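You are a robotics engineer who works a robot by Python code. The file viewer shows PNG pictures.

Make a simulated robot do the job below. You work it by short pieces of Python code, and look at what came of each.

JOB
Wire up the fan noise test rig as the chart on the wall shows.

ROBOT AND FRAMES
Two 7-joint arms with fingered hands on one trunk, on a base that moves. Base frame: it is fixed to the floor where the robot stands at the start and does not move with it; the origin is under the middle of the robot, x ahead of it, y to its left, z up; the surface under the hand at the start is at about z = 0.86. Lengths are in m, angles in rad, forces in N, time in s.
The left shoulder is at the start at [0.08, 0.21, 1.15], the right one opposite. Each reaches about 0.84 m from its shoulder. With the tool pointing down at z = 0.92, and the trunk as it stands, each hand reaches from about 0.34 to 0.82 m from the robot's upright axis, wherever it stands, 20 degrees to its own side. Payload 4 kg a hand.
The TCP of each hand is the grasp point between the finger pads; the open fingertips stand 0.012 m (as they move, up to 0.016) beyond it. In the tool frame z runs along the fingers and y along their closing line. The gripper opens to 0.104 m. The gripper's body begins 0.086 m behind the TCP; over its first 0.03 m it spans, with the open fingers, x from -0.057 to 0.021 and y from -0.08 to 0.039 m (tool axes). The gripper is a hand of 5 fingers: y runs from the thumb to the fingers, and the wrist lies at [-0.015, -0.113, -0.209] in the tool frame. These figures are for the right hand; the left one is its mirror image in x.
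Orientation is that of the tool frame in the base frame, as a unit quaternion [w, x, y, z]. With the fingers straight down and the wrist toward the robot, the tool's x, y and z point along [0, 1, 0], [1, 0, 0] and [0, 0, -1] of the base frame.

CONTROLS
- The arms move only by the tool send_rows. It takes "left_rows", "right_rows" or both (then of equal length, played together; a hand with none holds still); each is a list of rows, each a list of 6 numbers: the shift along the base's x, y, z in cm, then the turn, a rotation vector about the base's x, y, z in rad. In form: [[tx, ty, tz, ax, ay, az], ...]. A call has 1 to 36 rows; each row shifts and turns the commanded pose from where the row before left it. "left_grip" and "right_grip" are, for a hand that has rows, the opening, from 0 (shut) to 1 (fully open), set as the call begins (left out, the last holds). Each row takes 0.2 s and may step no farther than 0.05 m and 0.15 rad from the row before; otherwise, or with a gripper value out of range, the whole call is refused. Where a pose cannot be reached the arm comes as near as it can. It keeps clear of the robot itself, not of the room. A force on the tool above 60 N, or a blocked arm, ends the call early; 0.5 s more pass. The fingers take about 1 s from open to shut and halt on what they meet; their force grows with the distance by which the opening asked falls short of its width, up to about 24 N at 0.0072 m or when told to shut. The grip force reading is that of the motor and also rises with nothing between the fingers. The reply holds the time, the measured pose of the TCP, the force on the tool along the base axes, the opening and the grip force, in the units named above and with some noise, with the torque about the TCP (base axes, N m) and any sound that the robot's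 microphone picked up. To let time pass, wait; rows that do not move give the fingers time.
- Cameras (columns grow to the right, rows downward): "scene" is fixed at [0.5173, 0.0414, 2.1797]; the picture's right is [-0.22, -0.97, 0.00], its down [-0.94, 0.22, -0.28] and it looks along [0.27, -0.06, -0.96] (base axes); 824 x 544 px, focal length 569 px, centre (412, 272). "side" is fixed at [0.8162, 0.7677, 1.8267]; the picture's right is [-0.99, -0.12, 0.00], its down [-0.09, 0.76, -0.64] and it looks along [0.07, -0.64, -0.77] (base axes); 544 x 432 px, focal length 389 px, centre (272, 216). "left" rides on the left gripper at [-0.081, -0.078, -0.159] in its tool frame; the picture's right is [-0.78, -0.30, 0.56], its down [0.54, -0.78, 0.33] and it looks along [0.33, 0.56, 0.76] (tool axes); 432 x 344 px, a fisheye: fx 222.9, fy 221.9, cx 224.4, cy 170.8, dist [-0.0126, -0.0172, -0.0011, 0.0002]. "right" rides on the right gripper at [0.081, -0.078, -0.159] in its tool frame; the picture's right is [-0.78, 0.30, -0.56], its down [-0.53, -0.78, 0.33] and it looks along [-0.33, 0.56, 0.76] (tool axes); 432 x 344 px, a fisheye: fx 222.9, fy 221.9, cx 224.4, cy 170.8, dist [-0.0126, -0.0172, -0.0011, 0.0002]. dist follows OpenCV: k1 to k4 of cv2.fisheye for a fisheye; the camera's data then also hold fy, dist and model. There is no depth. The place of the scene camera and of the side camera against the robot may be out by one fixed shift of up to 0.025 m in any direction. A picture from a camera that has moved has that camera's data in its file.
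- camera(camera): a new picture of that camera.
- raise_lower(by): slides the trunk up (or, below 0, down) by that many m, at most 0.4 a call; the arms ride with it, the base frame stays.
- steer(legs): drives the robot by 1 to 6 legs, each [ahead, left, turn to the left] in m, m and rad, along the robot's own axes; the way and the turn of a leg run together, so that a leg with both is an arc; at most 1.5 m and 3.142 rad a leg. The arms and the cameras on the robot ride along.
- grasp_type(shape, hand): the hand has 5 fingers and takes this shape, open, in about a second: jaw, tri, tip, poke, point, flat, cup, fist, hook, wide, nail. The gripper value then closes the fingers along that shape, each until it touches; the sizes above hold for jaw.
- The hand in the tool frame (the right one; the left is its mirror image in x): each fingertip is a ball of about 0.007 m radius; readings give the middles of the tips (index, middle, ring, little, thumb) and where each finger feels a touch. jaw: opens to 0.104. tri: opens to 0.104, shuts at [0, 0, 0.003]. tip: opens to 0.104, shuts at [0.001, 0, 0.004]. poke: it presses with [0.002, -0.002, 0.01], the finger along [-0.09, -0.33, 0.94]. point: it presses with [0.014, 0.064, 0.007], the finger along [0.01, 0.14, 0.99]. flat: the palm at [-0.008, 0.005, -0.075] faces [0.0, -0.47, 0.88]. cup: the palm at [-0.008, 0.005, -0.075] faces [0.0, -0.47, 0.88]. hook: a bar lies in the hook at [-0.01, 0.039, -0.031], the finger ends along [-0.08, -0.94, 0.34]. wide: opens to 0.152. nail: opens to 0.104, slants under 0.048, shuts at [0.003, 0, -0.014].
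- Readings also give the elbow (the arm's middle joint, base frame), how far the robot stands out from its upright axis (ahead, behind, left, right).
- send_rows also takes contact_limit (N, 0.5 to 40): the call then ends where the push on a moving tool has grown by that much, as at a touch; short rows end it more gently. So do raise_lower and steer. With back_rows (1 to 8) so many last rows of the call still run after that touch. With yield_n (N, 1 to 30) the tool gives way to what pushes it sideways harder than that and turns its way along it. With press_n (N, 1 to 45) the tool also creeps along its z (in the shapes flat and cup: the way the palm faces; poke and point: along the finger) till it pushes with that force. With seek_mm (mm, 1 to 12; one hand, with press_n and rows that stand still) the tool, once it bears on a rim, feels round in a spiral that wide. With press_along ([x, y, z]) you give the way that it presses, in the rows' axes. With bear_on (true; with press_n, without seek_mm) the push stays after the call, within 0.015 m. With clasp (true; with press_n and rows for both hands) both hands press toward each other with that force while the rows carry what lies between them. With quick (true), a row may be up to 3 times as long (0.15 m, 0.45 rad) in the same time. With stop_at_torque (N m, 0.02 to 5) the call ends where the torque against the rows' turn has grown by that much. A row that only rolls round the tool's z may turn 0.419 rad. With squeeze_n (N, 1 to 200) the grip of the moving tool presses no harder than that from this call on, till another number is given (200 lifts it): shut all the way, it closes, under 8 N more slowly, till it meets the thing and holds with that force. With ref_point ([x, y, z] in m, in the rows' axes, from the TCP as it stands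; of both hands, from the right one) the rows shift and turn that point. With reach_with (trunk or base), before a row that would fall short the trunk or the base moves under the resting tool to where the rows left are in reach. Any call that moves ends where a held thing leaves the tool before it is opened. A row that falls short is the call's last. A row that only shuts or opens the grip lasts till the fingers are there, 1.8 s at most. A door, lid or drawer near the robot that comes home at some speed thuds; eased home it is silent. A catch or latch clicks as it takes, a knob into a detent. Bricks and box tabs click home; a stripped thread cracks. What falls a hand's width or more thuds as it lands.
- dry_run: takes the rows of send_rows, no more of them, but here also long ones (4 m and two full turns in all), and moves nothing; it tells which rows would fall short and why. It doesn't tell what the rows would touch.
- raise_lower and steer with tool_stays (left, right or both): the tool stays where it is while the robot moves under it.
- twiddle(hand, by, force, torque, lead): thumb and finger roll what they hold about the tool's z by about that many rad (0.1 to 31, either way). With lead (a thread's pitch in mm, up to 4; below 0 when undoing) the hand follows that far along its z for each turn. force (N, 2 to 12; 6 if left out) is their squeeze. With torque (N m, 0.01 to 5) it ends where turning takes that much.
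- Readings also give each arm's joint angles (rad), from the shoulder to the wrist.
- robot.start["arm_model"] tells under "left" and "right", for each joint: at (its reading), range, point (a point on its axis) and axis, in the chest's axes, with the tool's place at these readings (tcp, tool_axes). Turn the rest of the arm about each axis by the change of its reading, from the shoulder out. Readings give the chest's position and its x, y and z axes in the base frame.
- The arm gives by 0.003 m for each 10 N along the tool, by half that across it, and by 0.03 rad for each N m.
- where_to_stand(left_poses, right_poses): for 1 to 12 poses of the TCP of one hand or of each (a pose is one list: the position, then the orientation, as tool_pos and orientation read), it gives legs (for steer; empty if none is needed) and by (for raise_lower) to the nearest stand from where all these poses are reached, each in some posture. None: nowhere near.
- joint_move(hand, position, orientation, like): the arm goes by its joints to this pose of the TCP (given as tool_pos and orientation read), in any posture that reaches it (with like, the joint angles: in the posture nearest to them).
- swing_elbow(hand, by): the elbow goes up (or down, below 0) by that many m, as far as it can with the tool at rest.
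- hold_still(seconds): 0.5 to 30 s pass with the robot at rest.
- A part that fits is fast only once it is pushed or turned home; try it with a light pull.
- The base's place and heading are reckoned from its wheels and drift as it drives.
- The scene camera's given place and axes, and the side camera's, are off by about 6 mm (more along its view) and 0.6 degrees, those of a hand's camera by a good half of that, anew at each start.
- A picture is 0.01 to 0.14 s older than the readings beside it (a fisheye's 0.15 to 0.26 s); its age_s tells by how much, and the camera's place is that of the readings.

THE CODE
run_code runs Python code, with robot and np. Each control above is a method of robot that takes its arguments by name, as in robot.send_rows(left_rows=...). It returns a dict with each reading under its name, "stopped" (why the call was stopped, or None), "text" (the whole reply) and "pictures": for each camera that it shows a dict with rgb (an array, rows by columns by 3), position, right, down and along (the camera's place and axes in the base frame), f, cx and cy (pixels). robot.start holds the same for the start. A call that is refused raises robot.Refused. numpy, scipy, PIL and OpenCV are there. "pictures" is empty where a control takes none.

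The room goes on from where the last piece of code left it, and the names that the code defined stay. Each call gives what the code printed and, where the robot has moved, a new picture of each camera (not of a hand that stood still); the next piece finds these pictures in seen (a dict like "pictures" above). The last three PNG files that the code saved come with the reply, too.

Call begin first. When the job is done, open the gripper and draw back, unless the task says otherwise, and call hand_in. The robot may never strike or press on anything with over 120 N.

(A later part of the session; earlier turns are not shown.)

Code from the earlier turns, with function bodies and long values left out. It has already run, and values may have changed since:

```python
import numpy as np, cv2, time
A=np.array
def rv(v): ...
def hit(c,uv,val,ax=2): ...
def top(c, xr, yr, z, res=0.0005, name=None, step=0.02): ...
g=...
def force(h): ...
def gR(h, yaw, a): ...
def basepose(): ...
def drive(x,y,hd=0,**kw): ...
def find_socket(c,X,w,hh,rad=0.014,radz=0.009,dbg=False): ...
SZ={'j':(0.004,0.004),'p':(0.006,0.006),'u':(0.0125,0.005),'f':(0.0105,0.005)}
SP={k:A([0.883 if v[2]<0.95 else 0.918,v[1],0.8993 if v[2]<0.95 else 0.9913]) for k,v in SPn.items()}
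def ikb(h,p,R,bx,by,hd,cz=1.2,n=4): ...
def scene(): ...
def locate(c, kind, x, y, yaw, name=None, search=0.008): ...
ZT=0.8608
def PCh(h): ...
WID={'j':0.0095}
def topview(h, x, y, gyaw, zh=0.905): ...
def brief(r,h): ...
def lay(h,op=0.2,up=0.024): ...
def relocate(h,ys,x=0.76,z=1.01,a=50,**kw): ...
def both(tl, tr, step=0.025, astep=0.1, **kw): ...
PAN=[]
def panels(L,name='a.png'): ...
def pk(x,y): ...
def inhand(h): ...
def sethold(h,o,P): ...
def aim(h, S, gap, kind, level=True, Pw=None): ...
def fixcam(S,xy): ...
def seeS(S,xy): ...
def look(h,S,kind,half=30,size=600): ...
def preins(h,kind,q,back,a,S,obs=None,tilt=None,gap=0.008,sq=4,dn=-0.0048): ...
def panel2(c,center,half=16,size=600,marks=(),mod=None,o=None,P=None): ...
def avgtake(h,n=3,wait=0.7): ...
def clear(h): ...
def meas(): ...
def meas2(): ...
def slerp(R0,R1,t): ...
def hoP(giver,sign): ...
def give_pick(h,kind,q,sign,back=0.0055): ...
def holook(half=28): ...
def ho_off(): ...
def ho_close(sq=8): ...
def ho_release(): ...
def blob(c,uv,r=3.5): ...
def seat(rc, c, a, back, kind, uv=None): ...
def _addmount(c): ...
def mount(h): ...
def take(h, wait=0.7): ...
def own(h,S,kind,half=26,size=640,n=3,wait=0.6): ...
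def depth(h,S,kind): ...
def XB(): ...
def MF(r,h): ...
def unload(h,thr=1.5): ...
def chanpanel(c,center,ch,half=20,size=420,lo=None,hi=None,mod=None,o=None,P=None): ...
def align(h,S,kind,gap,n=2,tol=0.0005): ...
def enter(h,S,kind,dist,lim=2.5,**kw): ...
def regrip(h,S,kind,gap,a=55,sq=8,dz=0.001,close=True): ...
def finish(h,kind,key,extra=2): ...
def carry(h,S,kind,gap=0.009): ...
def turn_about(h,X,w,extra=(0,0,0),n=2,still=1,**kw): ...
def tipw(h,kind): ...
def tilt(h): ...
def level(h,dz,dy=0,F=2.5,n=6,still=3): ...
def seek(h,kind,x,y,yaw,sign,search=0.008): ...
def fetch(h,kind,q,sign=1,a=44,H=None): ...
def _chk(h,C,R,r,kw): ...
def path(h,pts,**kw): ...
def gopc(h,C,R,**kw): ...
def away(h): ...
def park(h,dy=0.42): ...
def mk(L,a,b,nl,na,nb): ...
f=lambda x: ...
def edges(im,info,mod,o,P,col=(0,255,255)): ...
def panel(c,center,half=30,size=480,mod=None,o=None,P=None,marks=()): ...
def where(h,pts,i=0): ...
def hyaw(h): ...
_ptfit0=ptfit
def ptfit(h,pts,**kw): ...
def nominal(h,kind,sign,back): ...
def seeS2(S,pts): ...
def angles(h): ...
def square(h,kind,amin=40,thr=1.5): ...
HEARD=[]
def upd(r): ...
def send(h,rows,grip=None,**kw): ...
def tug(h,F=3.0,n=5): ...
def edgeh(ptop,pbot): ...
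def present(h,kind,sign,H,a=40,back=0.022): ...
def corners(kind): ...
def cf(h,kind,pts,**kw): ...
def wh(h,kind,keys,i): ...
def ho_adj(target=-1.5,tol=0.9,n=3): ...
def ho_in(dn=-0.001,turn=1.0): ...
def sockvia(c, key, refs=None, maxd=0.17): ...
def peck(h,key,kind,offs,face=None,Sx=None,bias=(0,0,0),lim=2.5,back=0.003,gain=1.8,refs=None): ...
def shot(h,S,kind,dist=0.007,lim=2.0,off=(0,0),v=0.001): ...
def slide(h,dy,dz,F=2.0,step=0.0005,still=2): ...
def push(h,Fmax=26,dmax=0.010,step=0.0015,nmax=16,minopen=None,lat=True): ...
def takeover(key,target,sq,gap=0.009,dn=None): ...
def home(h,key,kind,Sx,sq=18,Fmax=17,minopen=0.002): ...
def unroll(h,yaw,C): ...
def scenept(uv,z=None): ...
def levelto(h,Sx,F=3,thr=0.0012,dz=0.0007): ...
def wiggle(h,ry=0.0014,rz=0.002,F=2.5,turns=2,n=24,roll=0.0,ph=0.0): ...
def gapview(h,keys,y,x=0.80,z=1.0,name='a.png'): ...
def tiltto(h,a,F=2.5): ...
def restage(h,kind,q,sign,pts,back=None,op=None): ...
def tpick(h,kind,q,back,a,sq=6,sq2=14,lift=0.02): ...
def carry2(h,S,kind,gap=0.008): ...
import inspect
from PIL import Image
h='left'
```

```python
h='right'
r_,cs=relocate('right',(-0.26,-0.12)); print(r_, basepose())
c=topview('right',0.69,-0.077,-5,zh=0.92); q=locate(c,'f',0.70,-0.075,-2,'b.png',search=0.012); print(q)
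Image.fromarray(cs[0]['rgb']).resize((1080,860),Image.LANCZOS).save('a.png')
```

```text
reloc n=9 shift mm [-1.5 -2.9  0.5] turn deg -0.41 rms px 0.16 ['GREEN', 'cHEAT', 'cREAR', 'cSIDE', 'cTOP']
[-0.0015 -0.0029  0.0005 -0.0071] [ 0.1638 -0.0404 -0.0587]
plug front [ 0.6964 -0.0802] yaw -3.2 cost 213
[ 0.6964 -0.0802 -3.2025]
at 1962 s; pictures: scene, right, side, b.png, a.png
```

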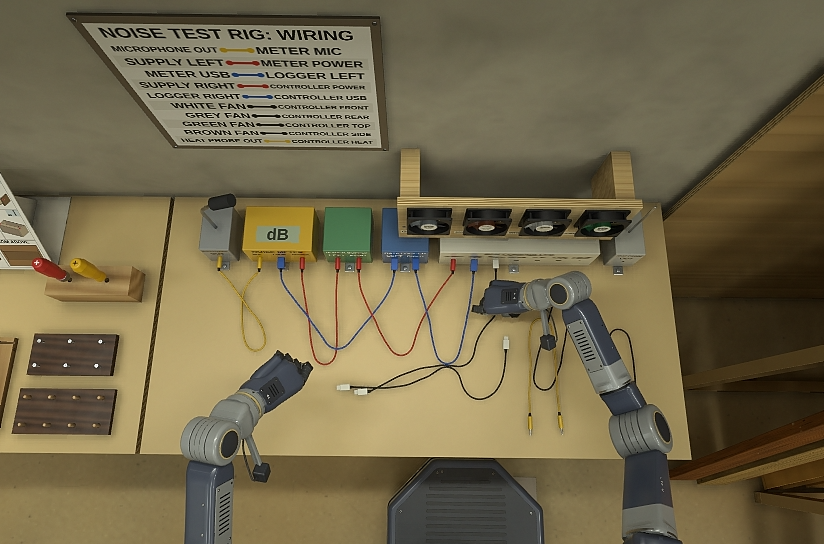

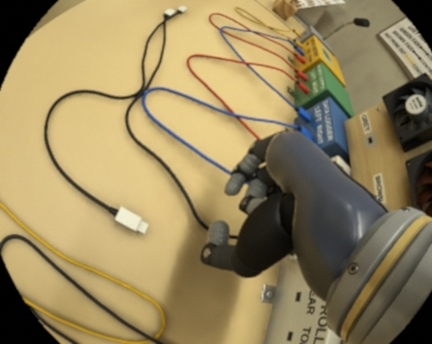

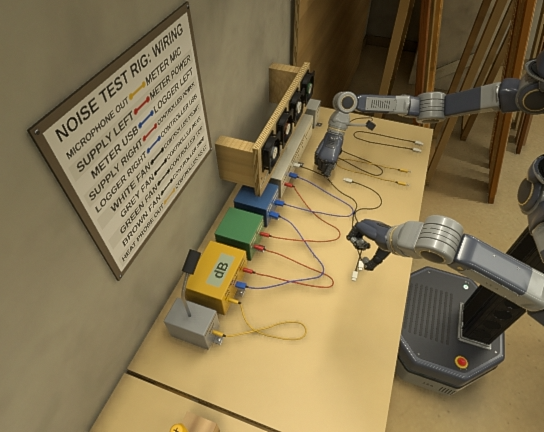

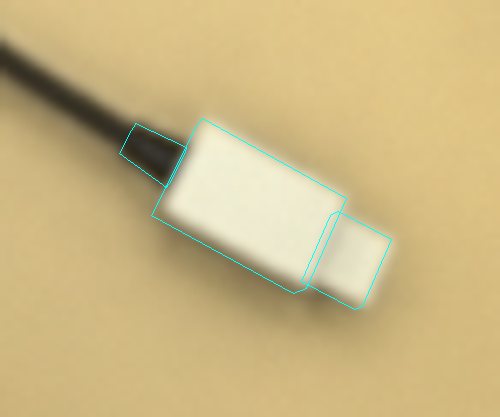

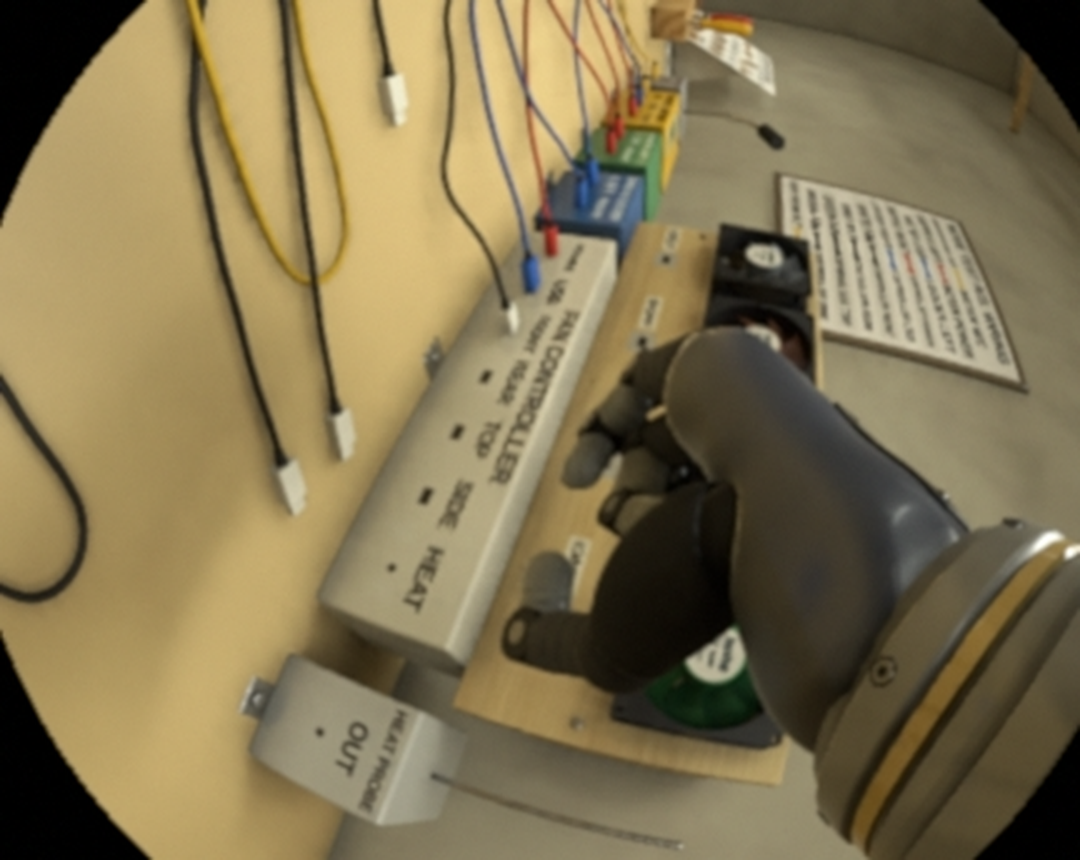

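```python
c0=cs[0]; X=hit(c0,(A([320,732])+0.5)/2.5-0.5,0.883,0); print('heat rough',X)
Y,s=find_socket(c0,X,*SZ['j'],rad=0.004,radz=0.004); print('heat',Y,s)
Y2,s2=find_socket(c0,SP['cHEAT'],*SZ['j'],rad=0.004,radz=0.004); print('cHEAT',Y2,s2)
tpick('right','f',q,0.0172,44)
S=SP['cREAR']; Ct,Rt=aim(h,S,0.008,'f')
gopc(h,(0.74,-0.09,0.90),Rt,step=0.014)
co=carry2(h,S,'f'); Sx=sockvia(co,'cREAR'); print(((Sx-S)*1e3).round(1))
```

```text
heat rough [ 0.883  -0.3632  0.8983]
heat [ 0.883  -0.3632  0.8979] 0.36710034179556367
cHEAT [ 0.883  -0.2579  0.8984] 0.3635115541141611
low elbow [ 0.3315 -0.361   0.9523]
low elbow [ 0.3183 -0.3565  0.9438]
low elbow [ 0.3137 -0.3549  0.9393]
  tipz 0.8672 0.8693 open 0.0237 gf 0.1 F [-0.9 -0.5  2.5] touch i[ 6.1 15.5 -5.5] t[  7.4 -14.   -9.2]
  tipz 0.8665 0.8683 open 0.0097 gf 6.1 F [-0.2  0.6  2. ] touch i[  4.2   6.3 -10. ] t[  3.7  -7.5 -14.3]
axis from pinch [16.8 -2.  -3.5]
  tipz 0.8876 0.8886 open 0.0099 gf 2.8 F [ 0.7  1.  -0.8] touch i[  2.4   5.4 -13.5] t[  2.8  -8.1 -14.9]
  tipz 0.8876 0.8885 open 0.0093 gf 6.1 F [ 0.2 -0.4 -0.6] touch i[  1.6   5.6 -12.5] t[  1.4  -7.8 -13.7]
low elbow [ 0.378  -0.3749  0.9772]
tip-socket mm [-6.7 -1.5 -0.9]
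  tipz 0.9008 0.9021 open 0.0092 gf 6.3 F [0.  0.2 0.5] touch i[  2.5   6.1 -12.3] t[  1.   -7.3 -12.6]
[0.  0.6 0.5]
at 1980 s; pictures: scene, right, side, a.png
```

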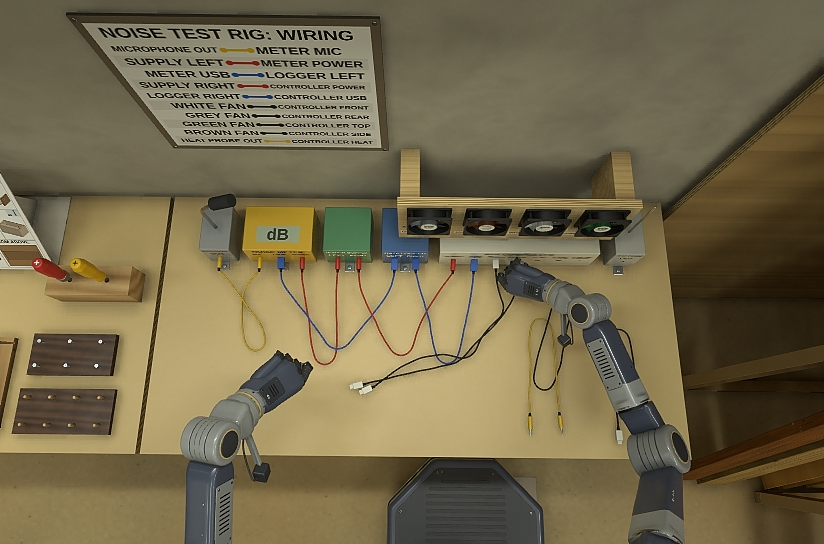

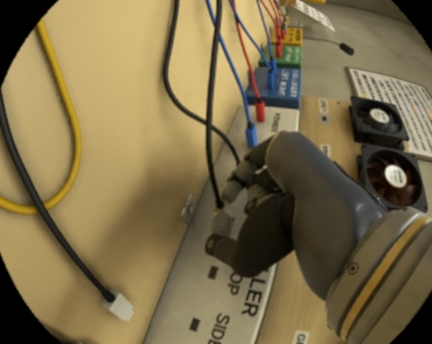

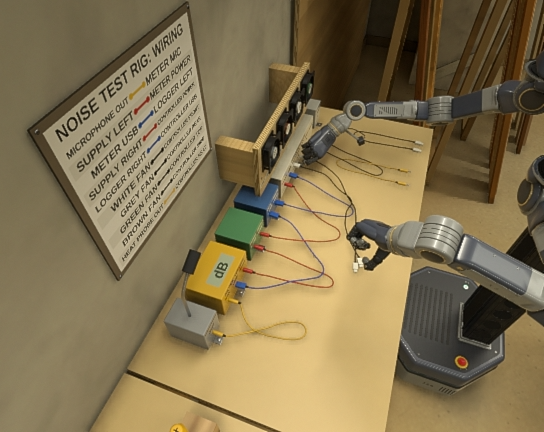

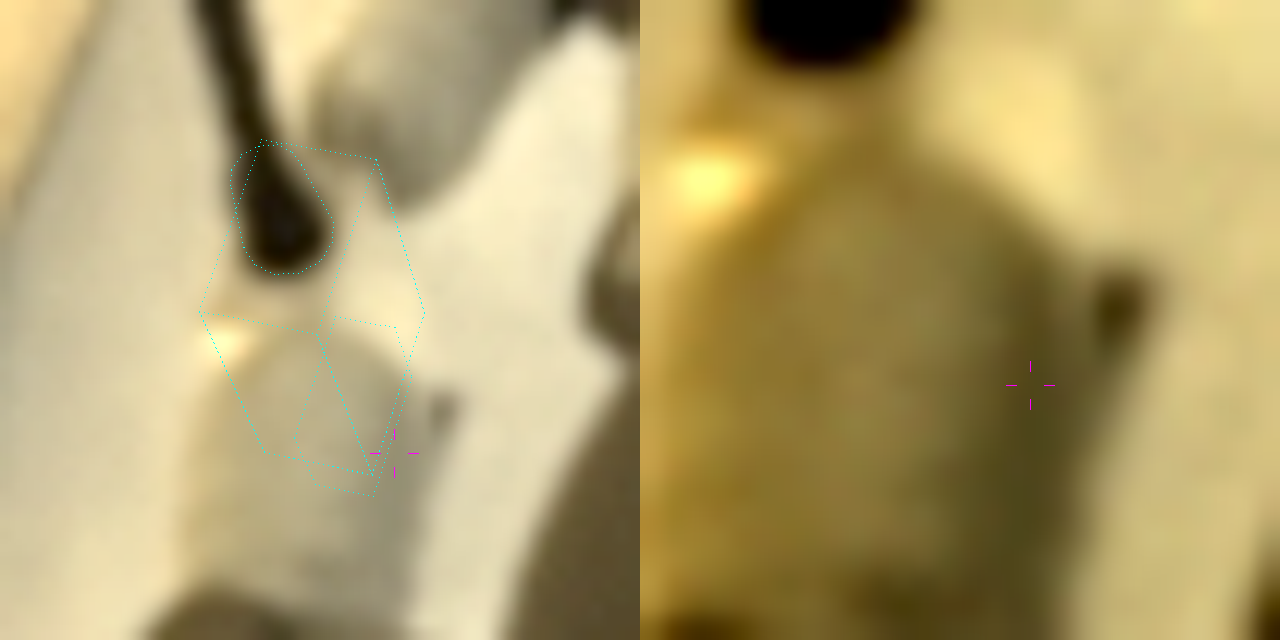

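```python
SP['heat']=A([0.883,-0.3612,0.8993])
shot(h,Sx,'f'); slide(h,0,0,F=2.5,still=4); d=depth(h,Sx,'f'); print(d)
if d[0]<2.5: wiggle(h); print(depth(h,Sx,'f'))
co=own(h,Sx,'f')
```

```text
offset [-6.7 -2.  -1.4]
depth [-1.9 -0.8 -0. ] F [-0.7  0.   0. ] touch pinch [-26.7   1.    3.3]
slide moved [ 2.2  0.7 -0.5] F [-2.4  0.6  0. ] None
[ 0.3 -0.2 -0.5]
wiggle moved [ 1.6 -0.5  0.9] F [-3.2 -0.4  0.7] None
[ 1.9 -0.7  0.4]
tip-socket mm [ 1.9 -0.7  0.4]
at 1990 s; pictures: scene, right, side, a.png
```

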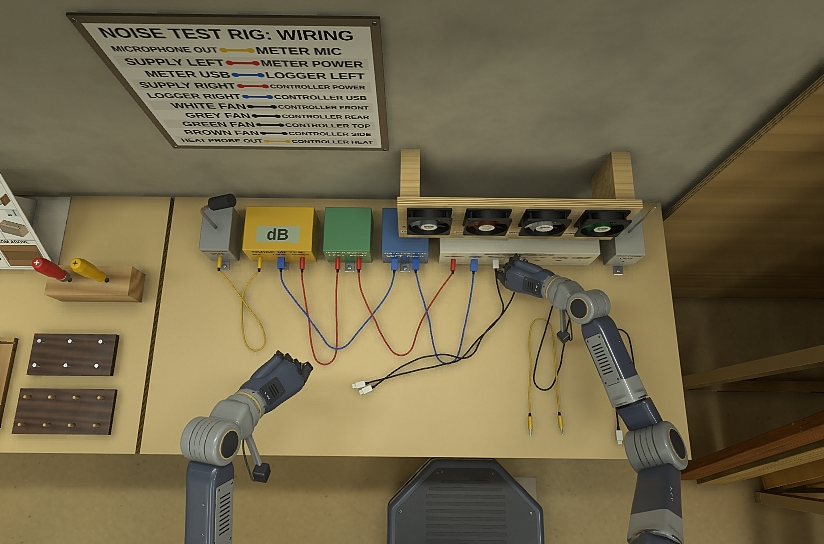

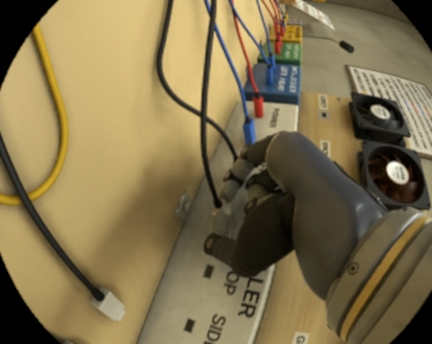

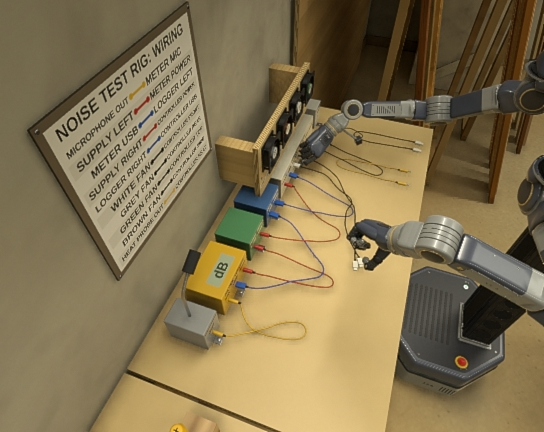

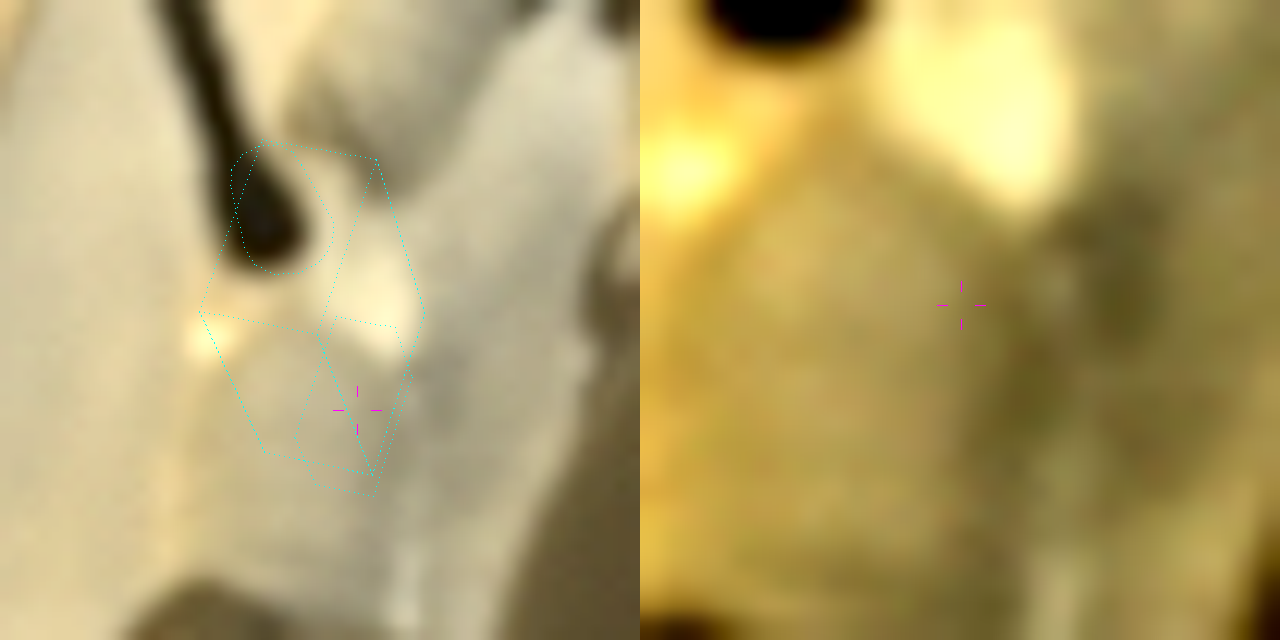

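```python
def probe(h,d=0.002,F=2.5):
    for dy,dz in ((d,0),(-2*d,0),(d,d),(0,-2*d),(0,d)):
        slide(h,dy,dz,F=F,step=0.001)
probe(h); print(depth(h,Sx,'f')); co=own(h,Sx,'f')
```

```text
slide moved [-0.7  0.6 -0.4] F [-2.3 -2.9  1.1] None
slide moved [ 0.1 -1.1  0.2] F [-1.9  2.6 -0.1] None
slide moved [ 0.7 -0.1  1. ] F [-2.3  1.  -0.7] None
slide moved [-0.6  1.6 -2.3] F [-3.2  1.4  1.7] None
slide moved [-0.3 -0.4  0.4] F [-2.7  1.4  0.2] None
[ 1.  -0.1 -0.7]
tip-socket mm [ 1.  -0.1 -0.7]
at 1997 s; pictures: scene, side, a.png
```

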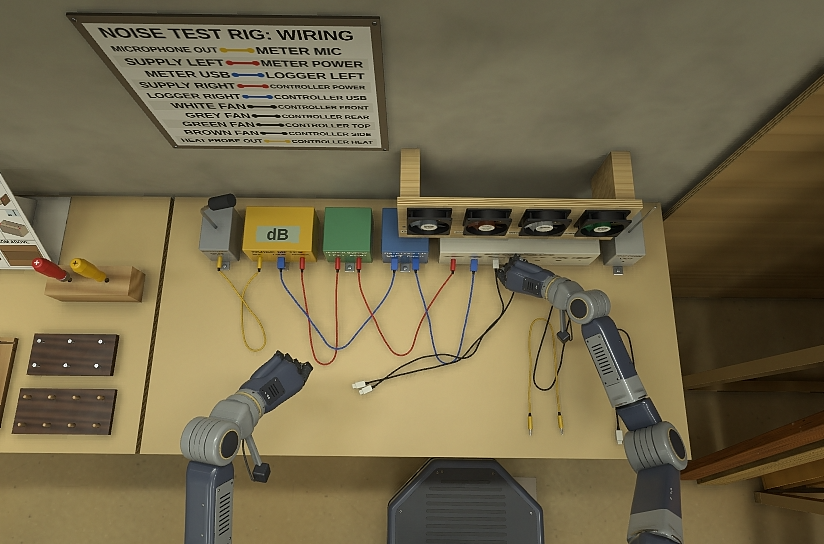

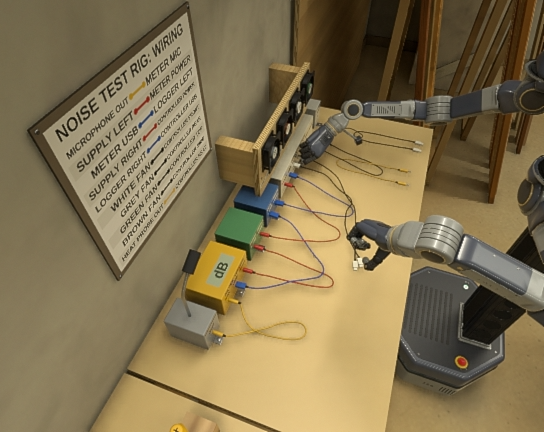

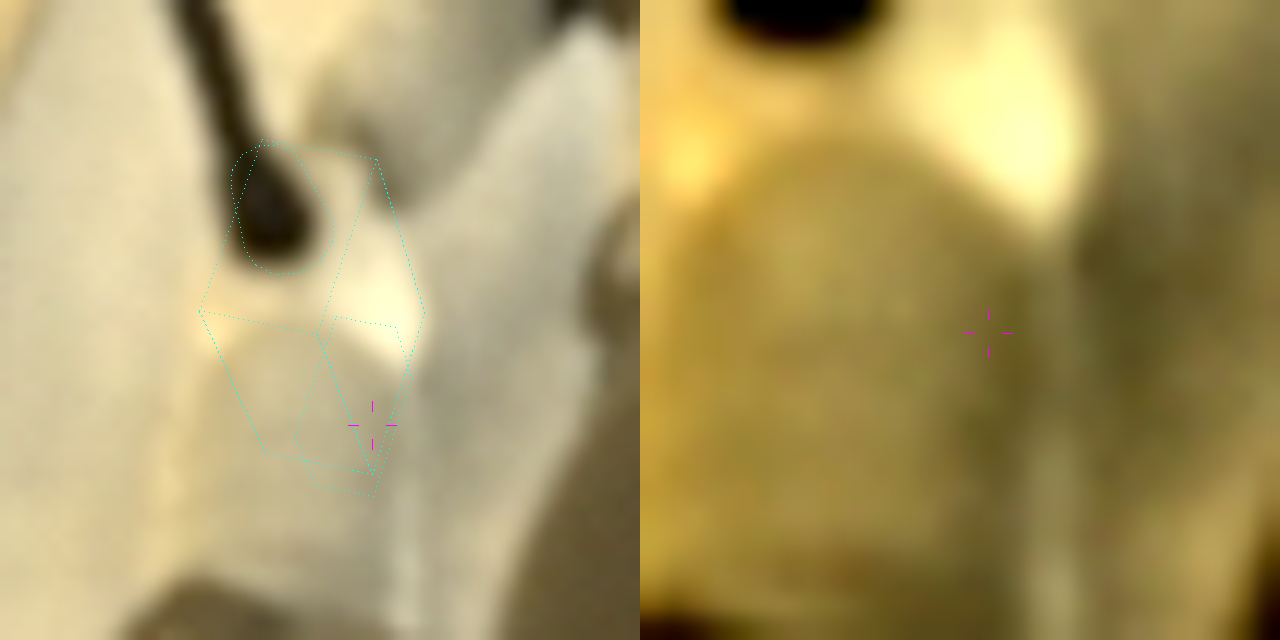

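```python
tiltto(h,50); print(depth(h,Sx,'f'), force(h).round(1))
ok=home(h,'cREAR','f',Sx,sq=18,Fmax=13,minopen=0.004); print(ok,HEARD[-2:])
```

```text
[ 1.3 -0.6  2.5] [-2.3  1.9 -1.2]
   >> heard: snap
push mm:N 1.2:6 2.6:7 3.2:8 4.2:10 6.5:8 | lat [ 0.8 -0. ] [-0.7  0.5] open 0.0092 
home True [-17.2   2.    3.2]
push mm:N 1.1:8 | lat [0.4 0.7] [-0.   0.2] open 0.0092 
True [(1897.8, 'heard: snap'), (2003.3, 'heard: snap')]
at 2011 s; pictures: scene, right, side
```

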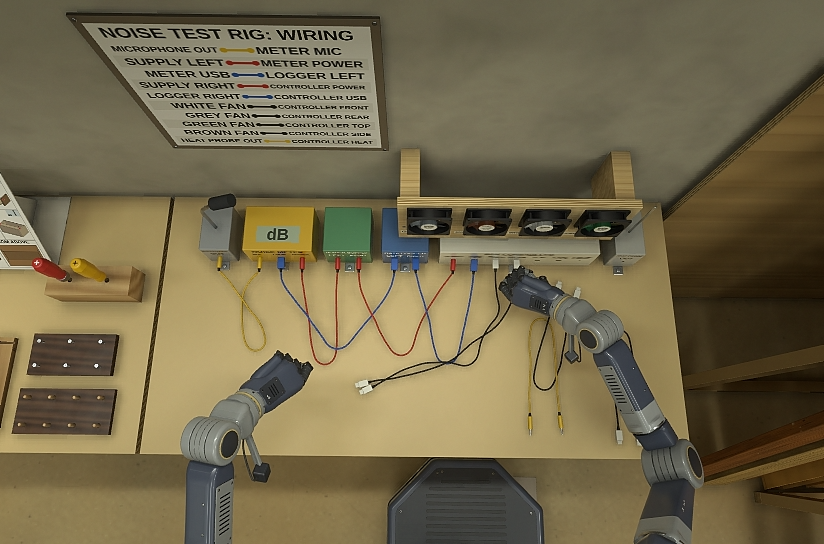

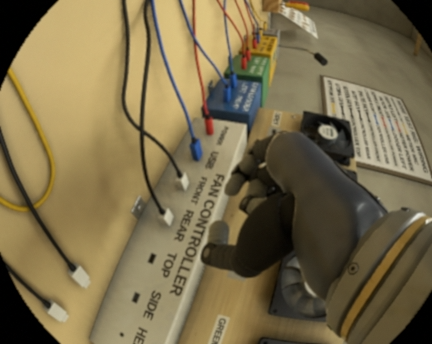

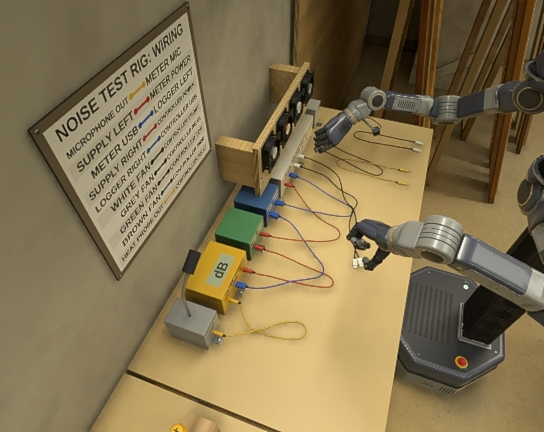

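```python
gopc('right',(0.72,-0.2,1.02),gR('right',0,50),step=0.03)
drive(0.162,-0.125,0)
r_,cs=relocate('right',(-0.22,-0.30)); print(basepose())
for c0 in cs:
    Y,s=find_socket(c0,SP['heat'],*SZ['j'],rad=0.004,radz=0.004); Y2,s2=find_socket(c0,SP['cHEAT'],*SZ['j'],rad=0.004,radz=0.004); print('heat',Y,round(s,2),'cHEAT',Y2,round(s2,2))
park('right',0.40)
q=seek('left','j',0.50,-0.193,180,1,search=0.012); print(q)
top(scene(),(0.42,0.96),(-0.5,0.4),ZT+0.004,res=0.0009,name='a.png',step=0.05)
```

```text
base [ 0.1611 -0.1254  0.1132] None
reloc n=7 shift mm [ 0.4 -0.1 -0.1] turn deg -0.03 rms px 0.26 ['GREEN', 'cHEAT', 'cSIDE', 'cTOP']
[ 0.1607 -0.1255  0.1474]
heat [ 0.883  -0.3609  0.8995] 0.35 cHEAT [ 0.883  -0.2563  0.8993] 0.37
heat [ 0.883  -0.3608  0.9001] 0.35 cHEAT [ 0.883  -0.2561  0.9001] 0.31
plug front [ 0.4971 -0.1971] yaw 184.0 cost 221
[  0.4971  -0.1971 183.9622]
at 2028 s; pictures: scene, right, left, side, b.png, a.png
```

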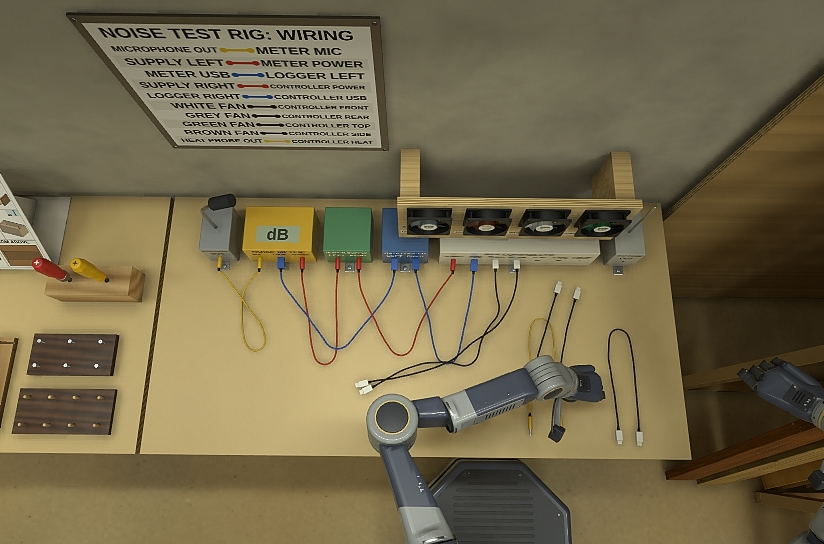

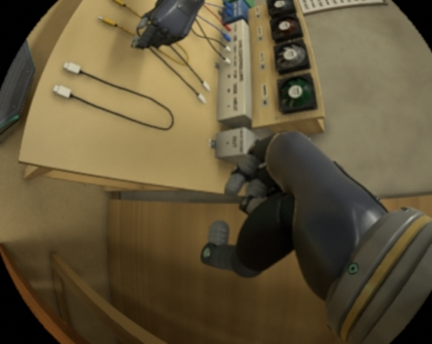

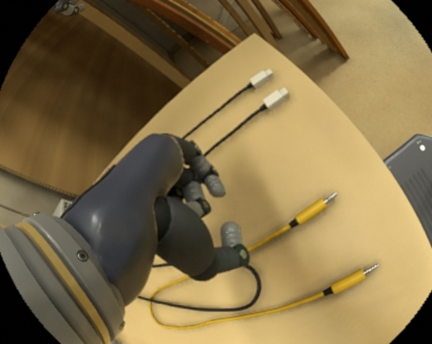

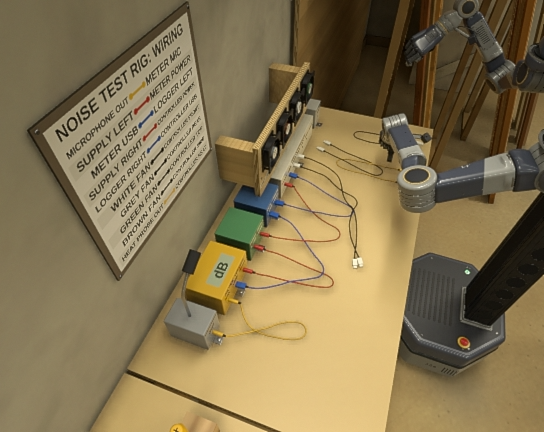

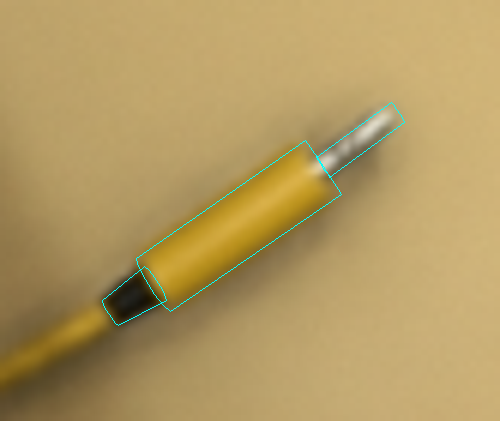

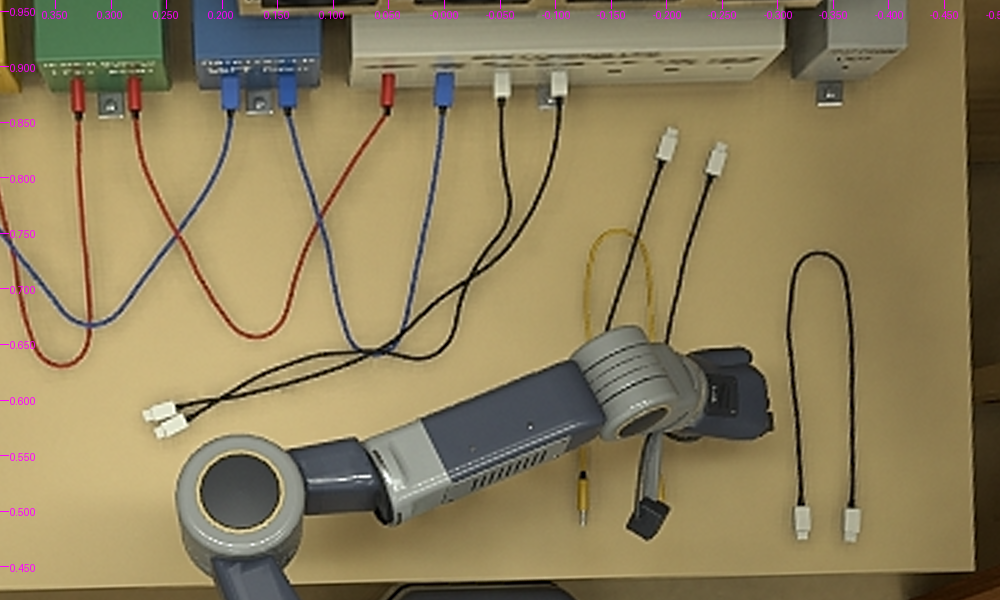

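```python
SP['heat']=A([0.883,-0.3607,0.8993]); g.heat_ok=True
b=basepose(); fetch('left','j',q,a=42,H=(0.69,b[1]-0.04,1.03)); print(g.ho['back'], len(PAN), g.psize)
for i in range(len(PAN)): where('left',[0.013,0,-0.029,-0.0365],i)
```

```text
tipz 0.8680 0.8691 open 0.0206 gf 0.0 F [ 0.8 -0.7  3.7] touch i[-6.1 12.1 -6.4]
  tipz 0.8681 0.8704 open 0.0068 gf 5.6 F [-0.3 -0.2  3.1] touch i[ -5.1   6.8 -11.2] t[ -3.   -5.1 -12.9]
  tipz 0.8896 0.8900 open 0.0061 gf 5.0 F [ 0.1 -0.4 -0.3] touch i[ -3.2   3.  -13.3] t[ -3.6  -5.5 -13.1]
  tipz 1.0259 1.0406 open 0.0043 gf 8.6 F [-0.4 -0.1  0. ] touch i[ -1.9   3.1 -12.6] t[ -3.2  -5.7 -12.7]
low elbow [ 0.3146 -0.4454  0.9419]
low elbow [ 0.2942 -0.4108  0.9254]
0.022 2 560
0.013 [374. 415.]
0 [333. 354.]
-0.029 [229. 192.]
-0.0365 [199. 144.]
0.013 [1109.  122.]
0 [977. 202.]
-0.029 [709. 361.]
-0.0365 [646. 398.]
at 2053 s; pictures: scene, right, left, side, a.png
```

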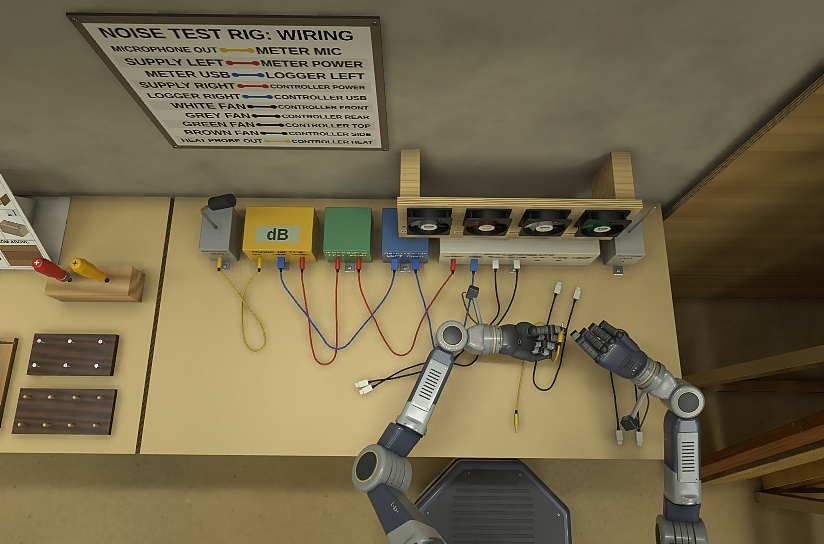

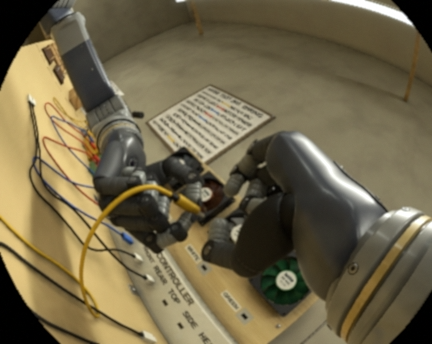

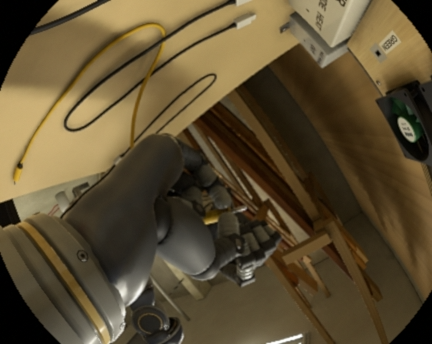

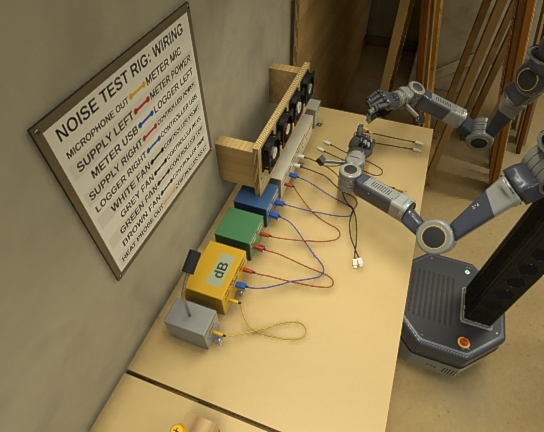

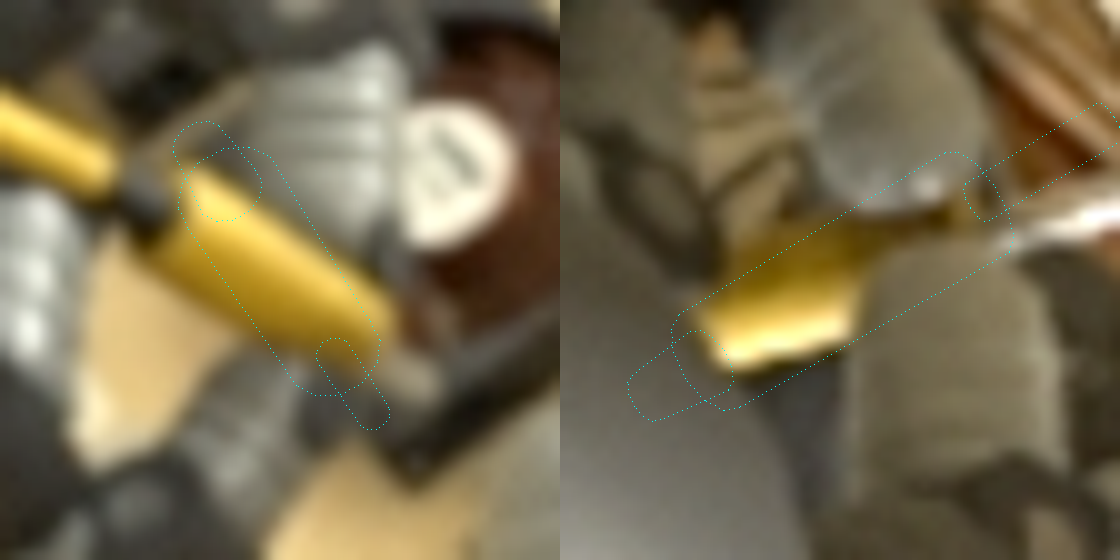

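```python
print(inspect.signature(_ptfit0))
ptfit('left',[(-0.029,(165,213)),(-0.0365,(112,172)),(0,(358,330)),(0,(992,243)),(0.010,(1100,214))])
holook(); o,P=inhand('left'); print(o,P.round(2)); print(g.st['left_opening'])
for i in range(len(PAN)): where('left',[0.013,0,-0.029,-0.0365],i)
```

```text
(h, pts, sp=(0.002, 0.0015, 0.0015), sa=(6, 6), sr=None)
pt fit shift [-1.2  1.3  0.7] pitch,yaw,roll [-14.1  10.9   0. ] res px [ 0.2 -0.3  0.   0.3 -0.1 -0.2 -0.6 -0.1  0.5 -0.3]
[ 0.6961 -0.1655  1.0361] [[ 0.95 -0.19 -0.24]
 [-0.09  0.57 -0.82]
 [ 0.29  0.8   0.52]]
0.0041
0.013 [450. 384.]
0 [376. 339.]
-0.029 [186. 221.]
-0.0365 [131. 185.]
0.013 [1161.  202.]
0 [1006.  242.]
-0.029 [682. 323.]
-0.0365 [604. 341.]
at 2054 s; pictures: scene, side, a.png
```

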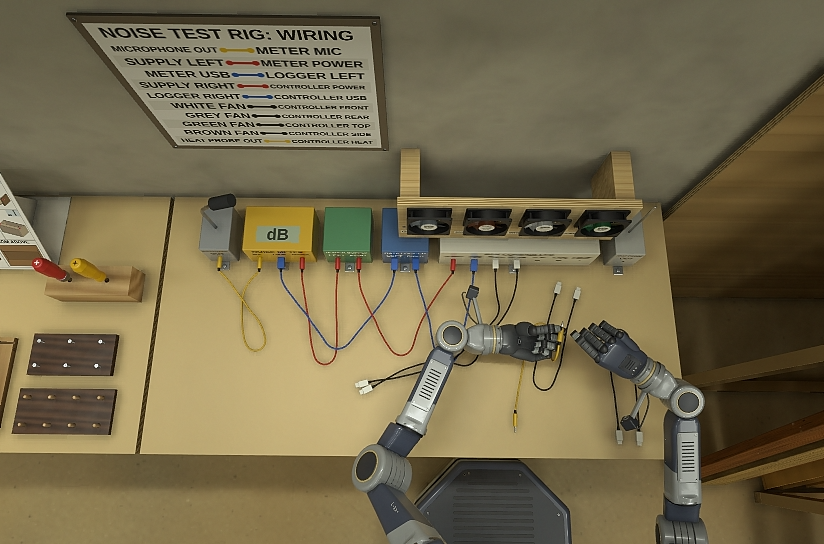

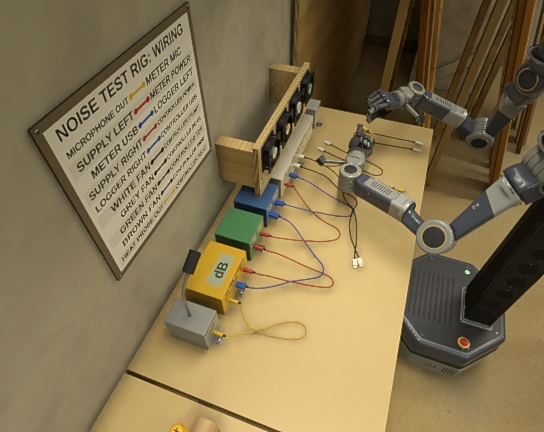

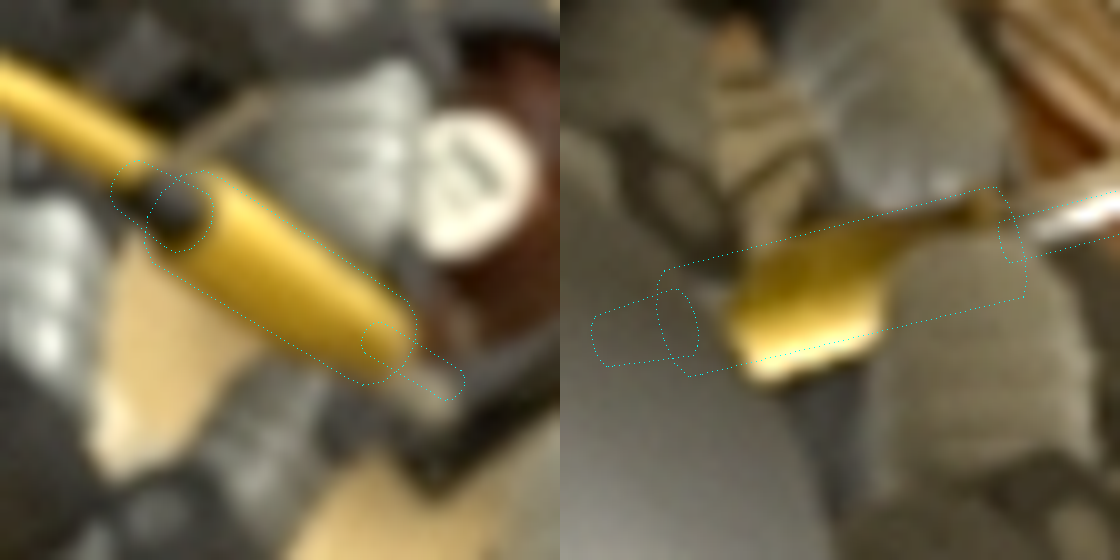

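```python
ho_in(dn=-0.0007); ok=ho_adj(target=-1.0); print(ok, force('left').round(1), force('right').round(1)); brief(g.st,'left'); brief(g.st,'right')
```

```text
low elbow [ 0.2664 -0.3771  0.9156]
low elbow [ 0.2717 -0.3802  0.9183]
seat [-0.9 -5.1] [217.3 200.7] [-2.7 -1.9 -3.6] [-2.6 -1.8  1.9]
seat [-1.9 -2.8] [219.6 202.2] [-0.4 -2.  -1.6] [-3.8 -2.4  2.1]
seat [-2.1 -2.5] [219.9 202.5] [-1.4 -1.7 -1.2] [-5.2 -3.4  2.4]
seat [-3.2 -0.3] [222.1 204.1] [-0.8 -2.4 -0. ] [-4.5 -2.9  2.3]
True [ 3.9  2.4 -1.3] [-4.5 -2.9  2.3]
  tipz 1.0240 1.0385 open 0.0045 gf 7.9 F [ 3.9  2.4 -1.3] touch i[ -1.7   3.9 -12.3] t[ -4.1  -6.9 -10.5]
  tipz 1.0452 1.0157 open 0.0225 gf 0.0 F [-4.5 -2.9  2.3] touch t[ -1.8 -27.6  -9.3]
at 2065 s; pictures: scene, right, side, a.png
```

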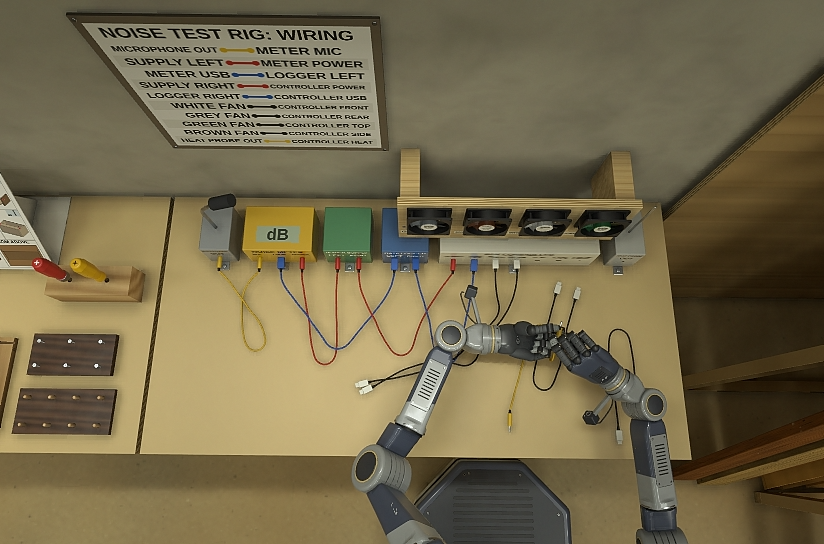

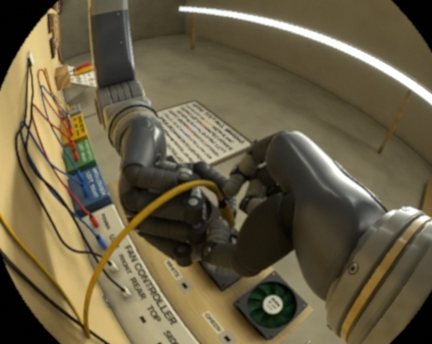

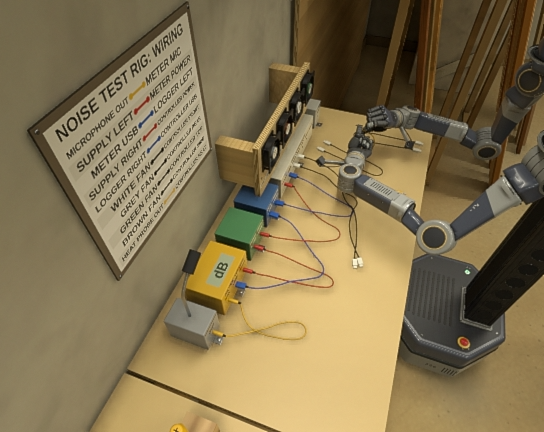

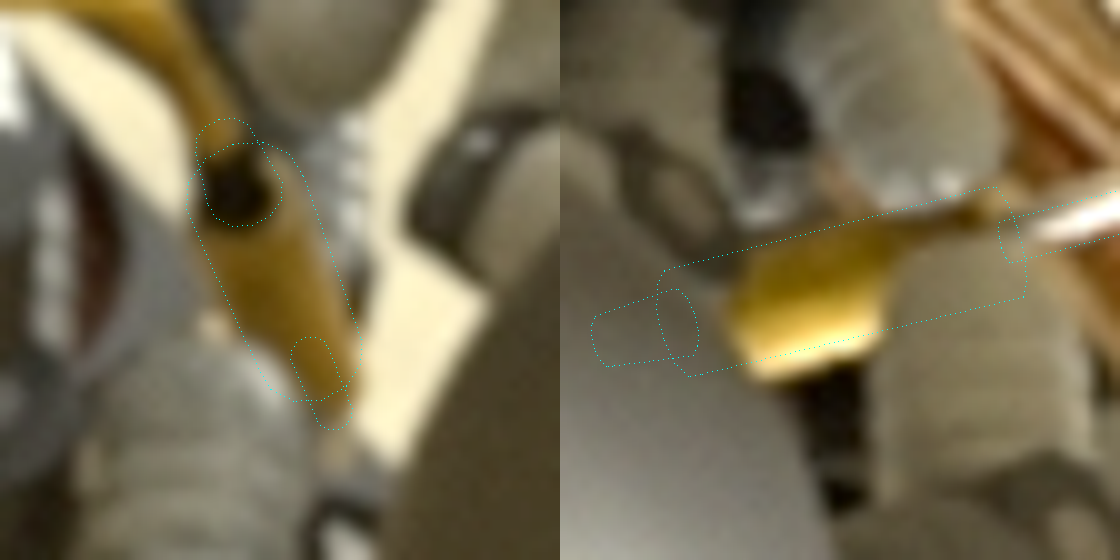

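```python
o,P=inhand('left'); th=np.radians(-13); w=P[:,0]*th
X=o-0.022*P[:,0]
turn_about('right',X,w,extra=0.001*P[:,2],n=4)
sethold('left',o,rv(w)@P); g.ho['RR']=rv(w)@g.ho['RR']
holook(); brief(g.st,'left'); brief(g.st,'right'); print(seat('right',g.ho['cams'][0],42,0.022,'j'),ho_off())
```

```text
tipz 1.0243 1.0387 open 0.0045 gf 7.8 F [ 3.1 -0.6 -0.6] touch i[ -1.6   5.1 -11.1] t[ -4.1  -6.3 -10.7]
  tipz 1.0413 1.0167 open 0.0226 gf 0.0 F [-2.4  0.9  1. ] touch t[ -0.8 -23.7  -7. ]
(array([-2.8,  4.2]), array([227.8, 204.7])) [-0.3 -2.   1.5]
at 2067 s; pictures: scene, right, side, a.png
```

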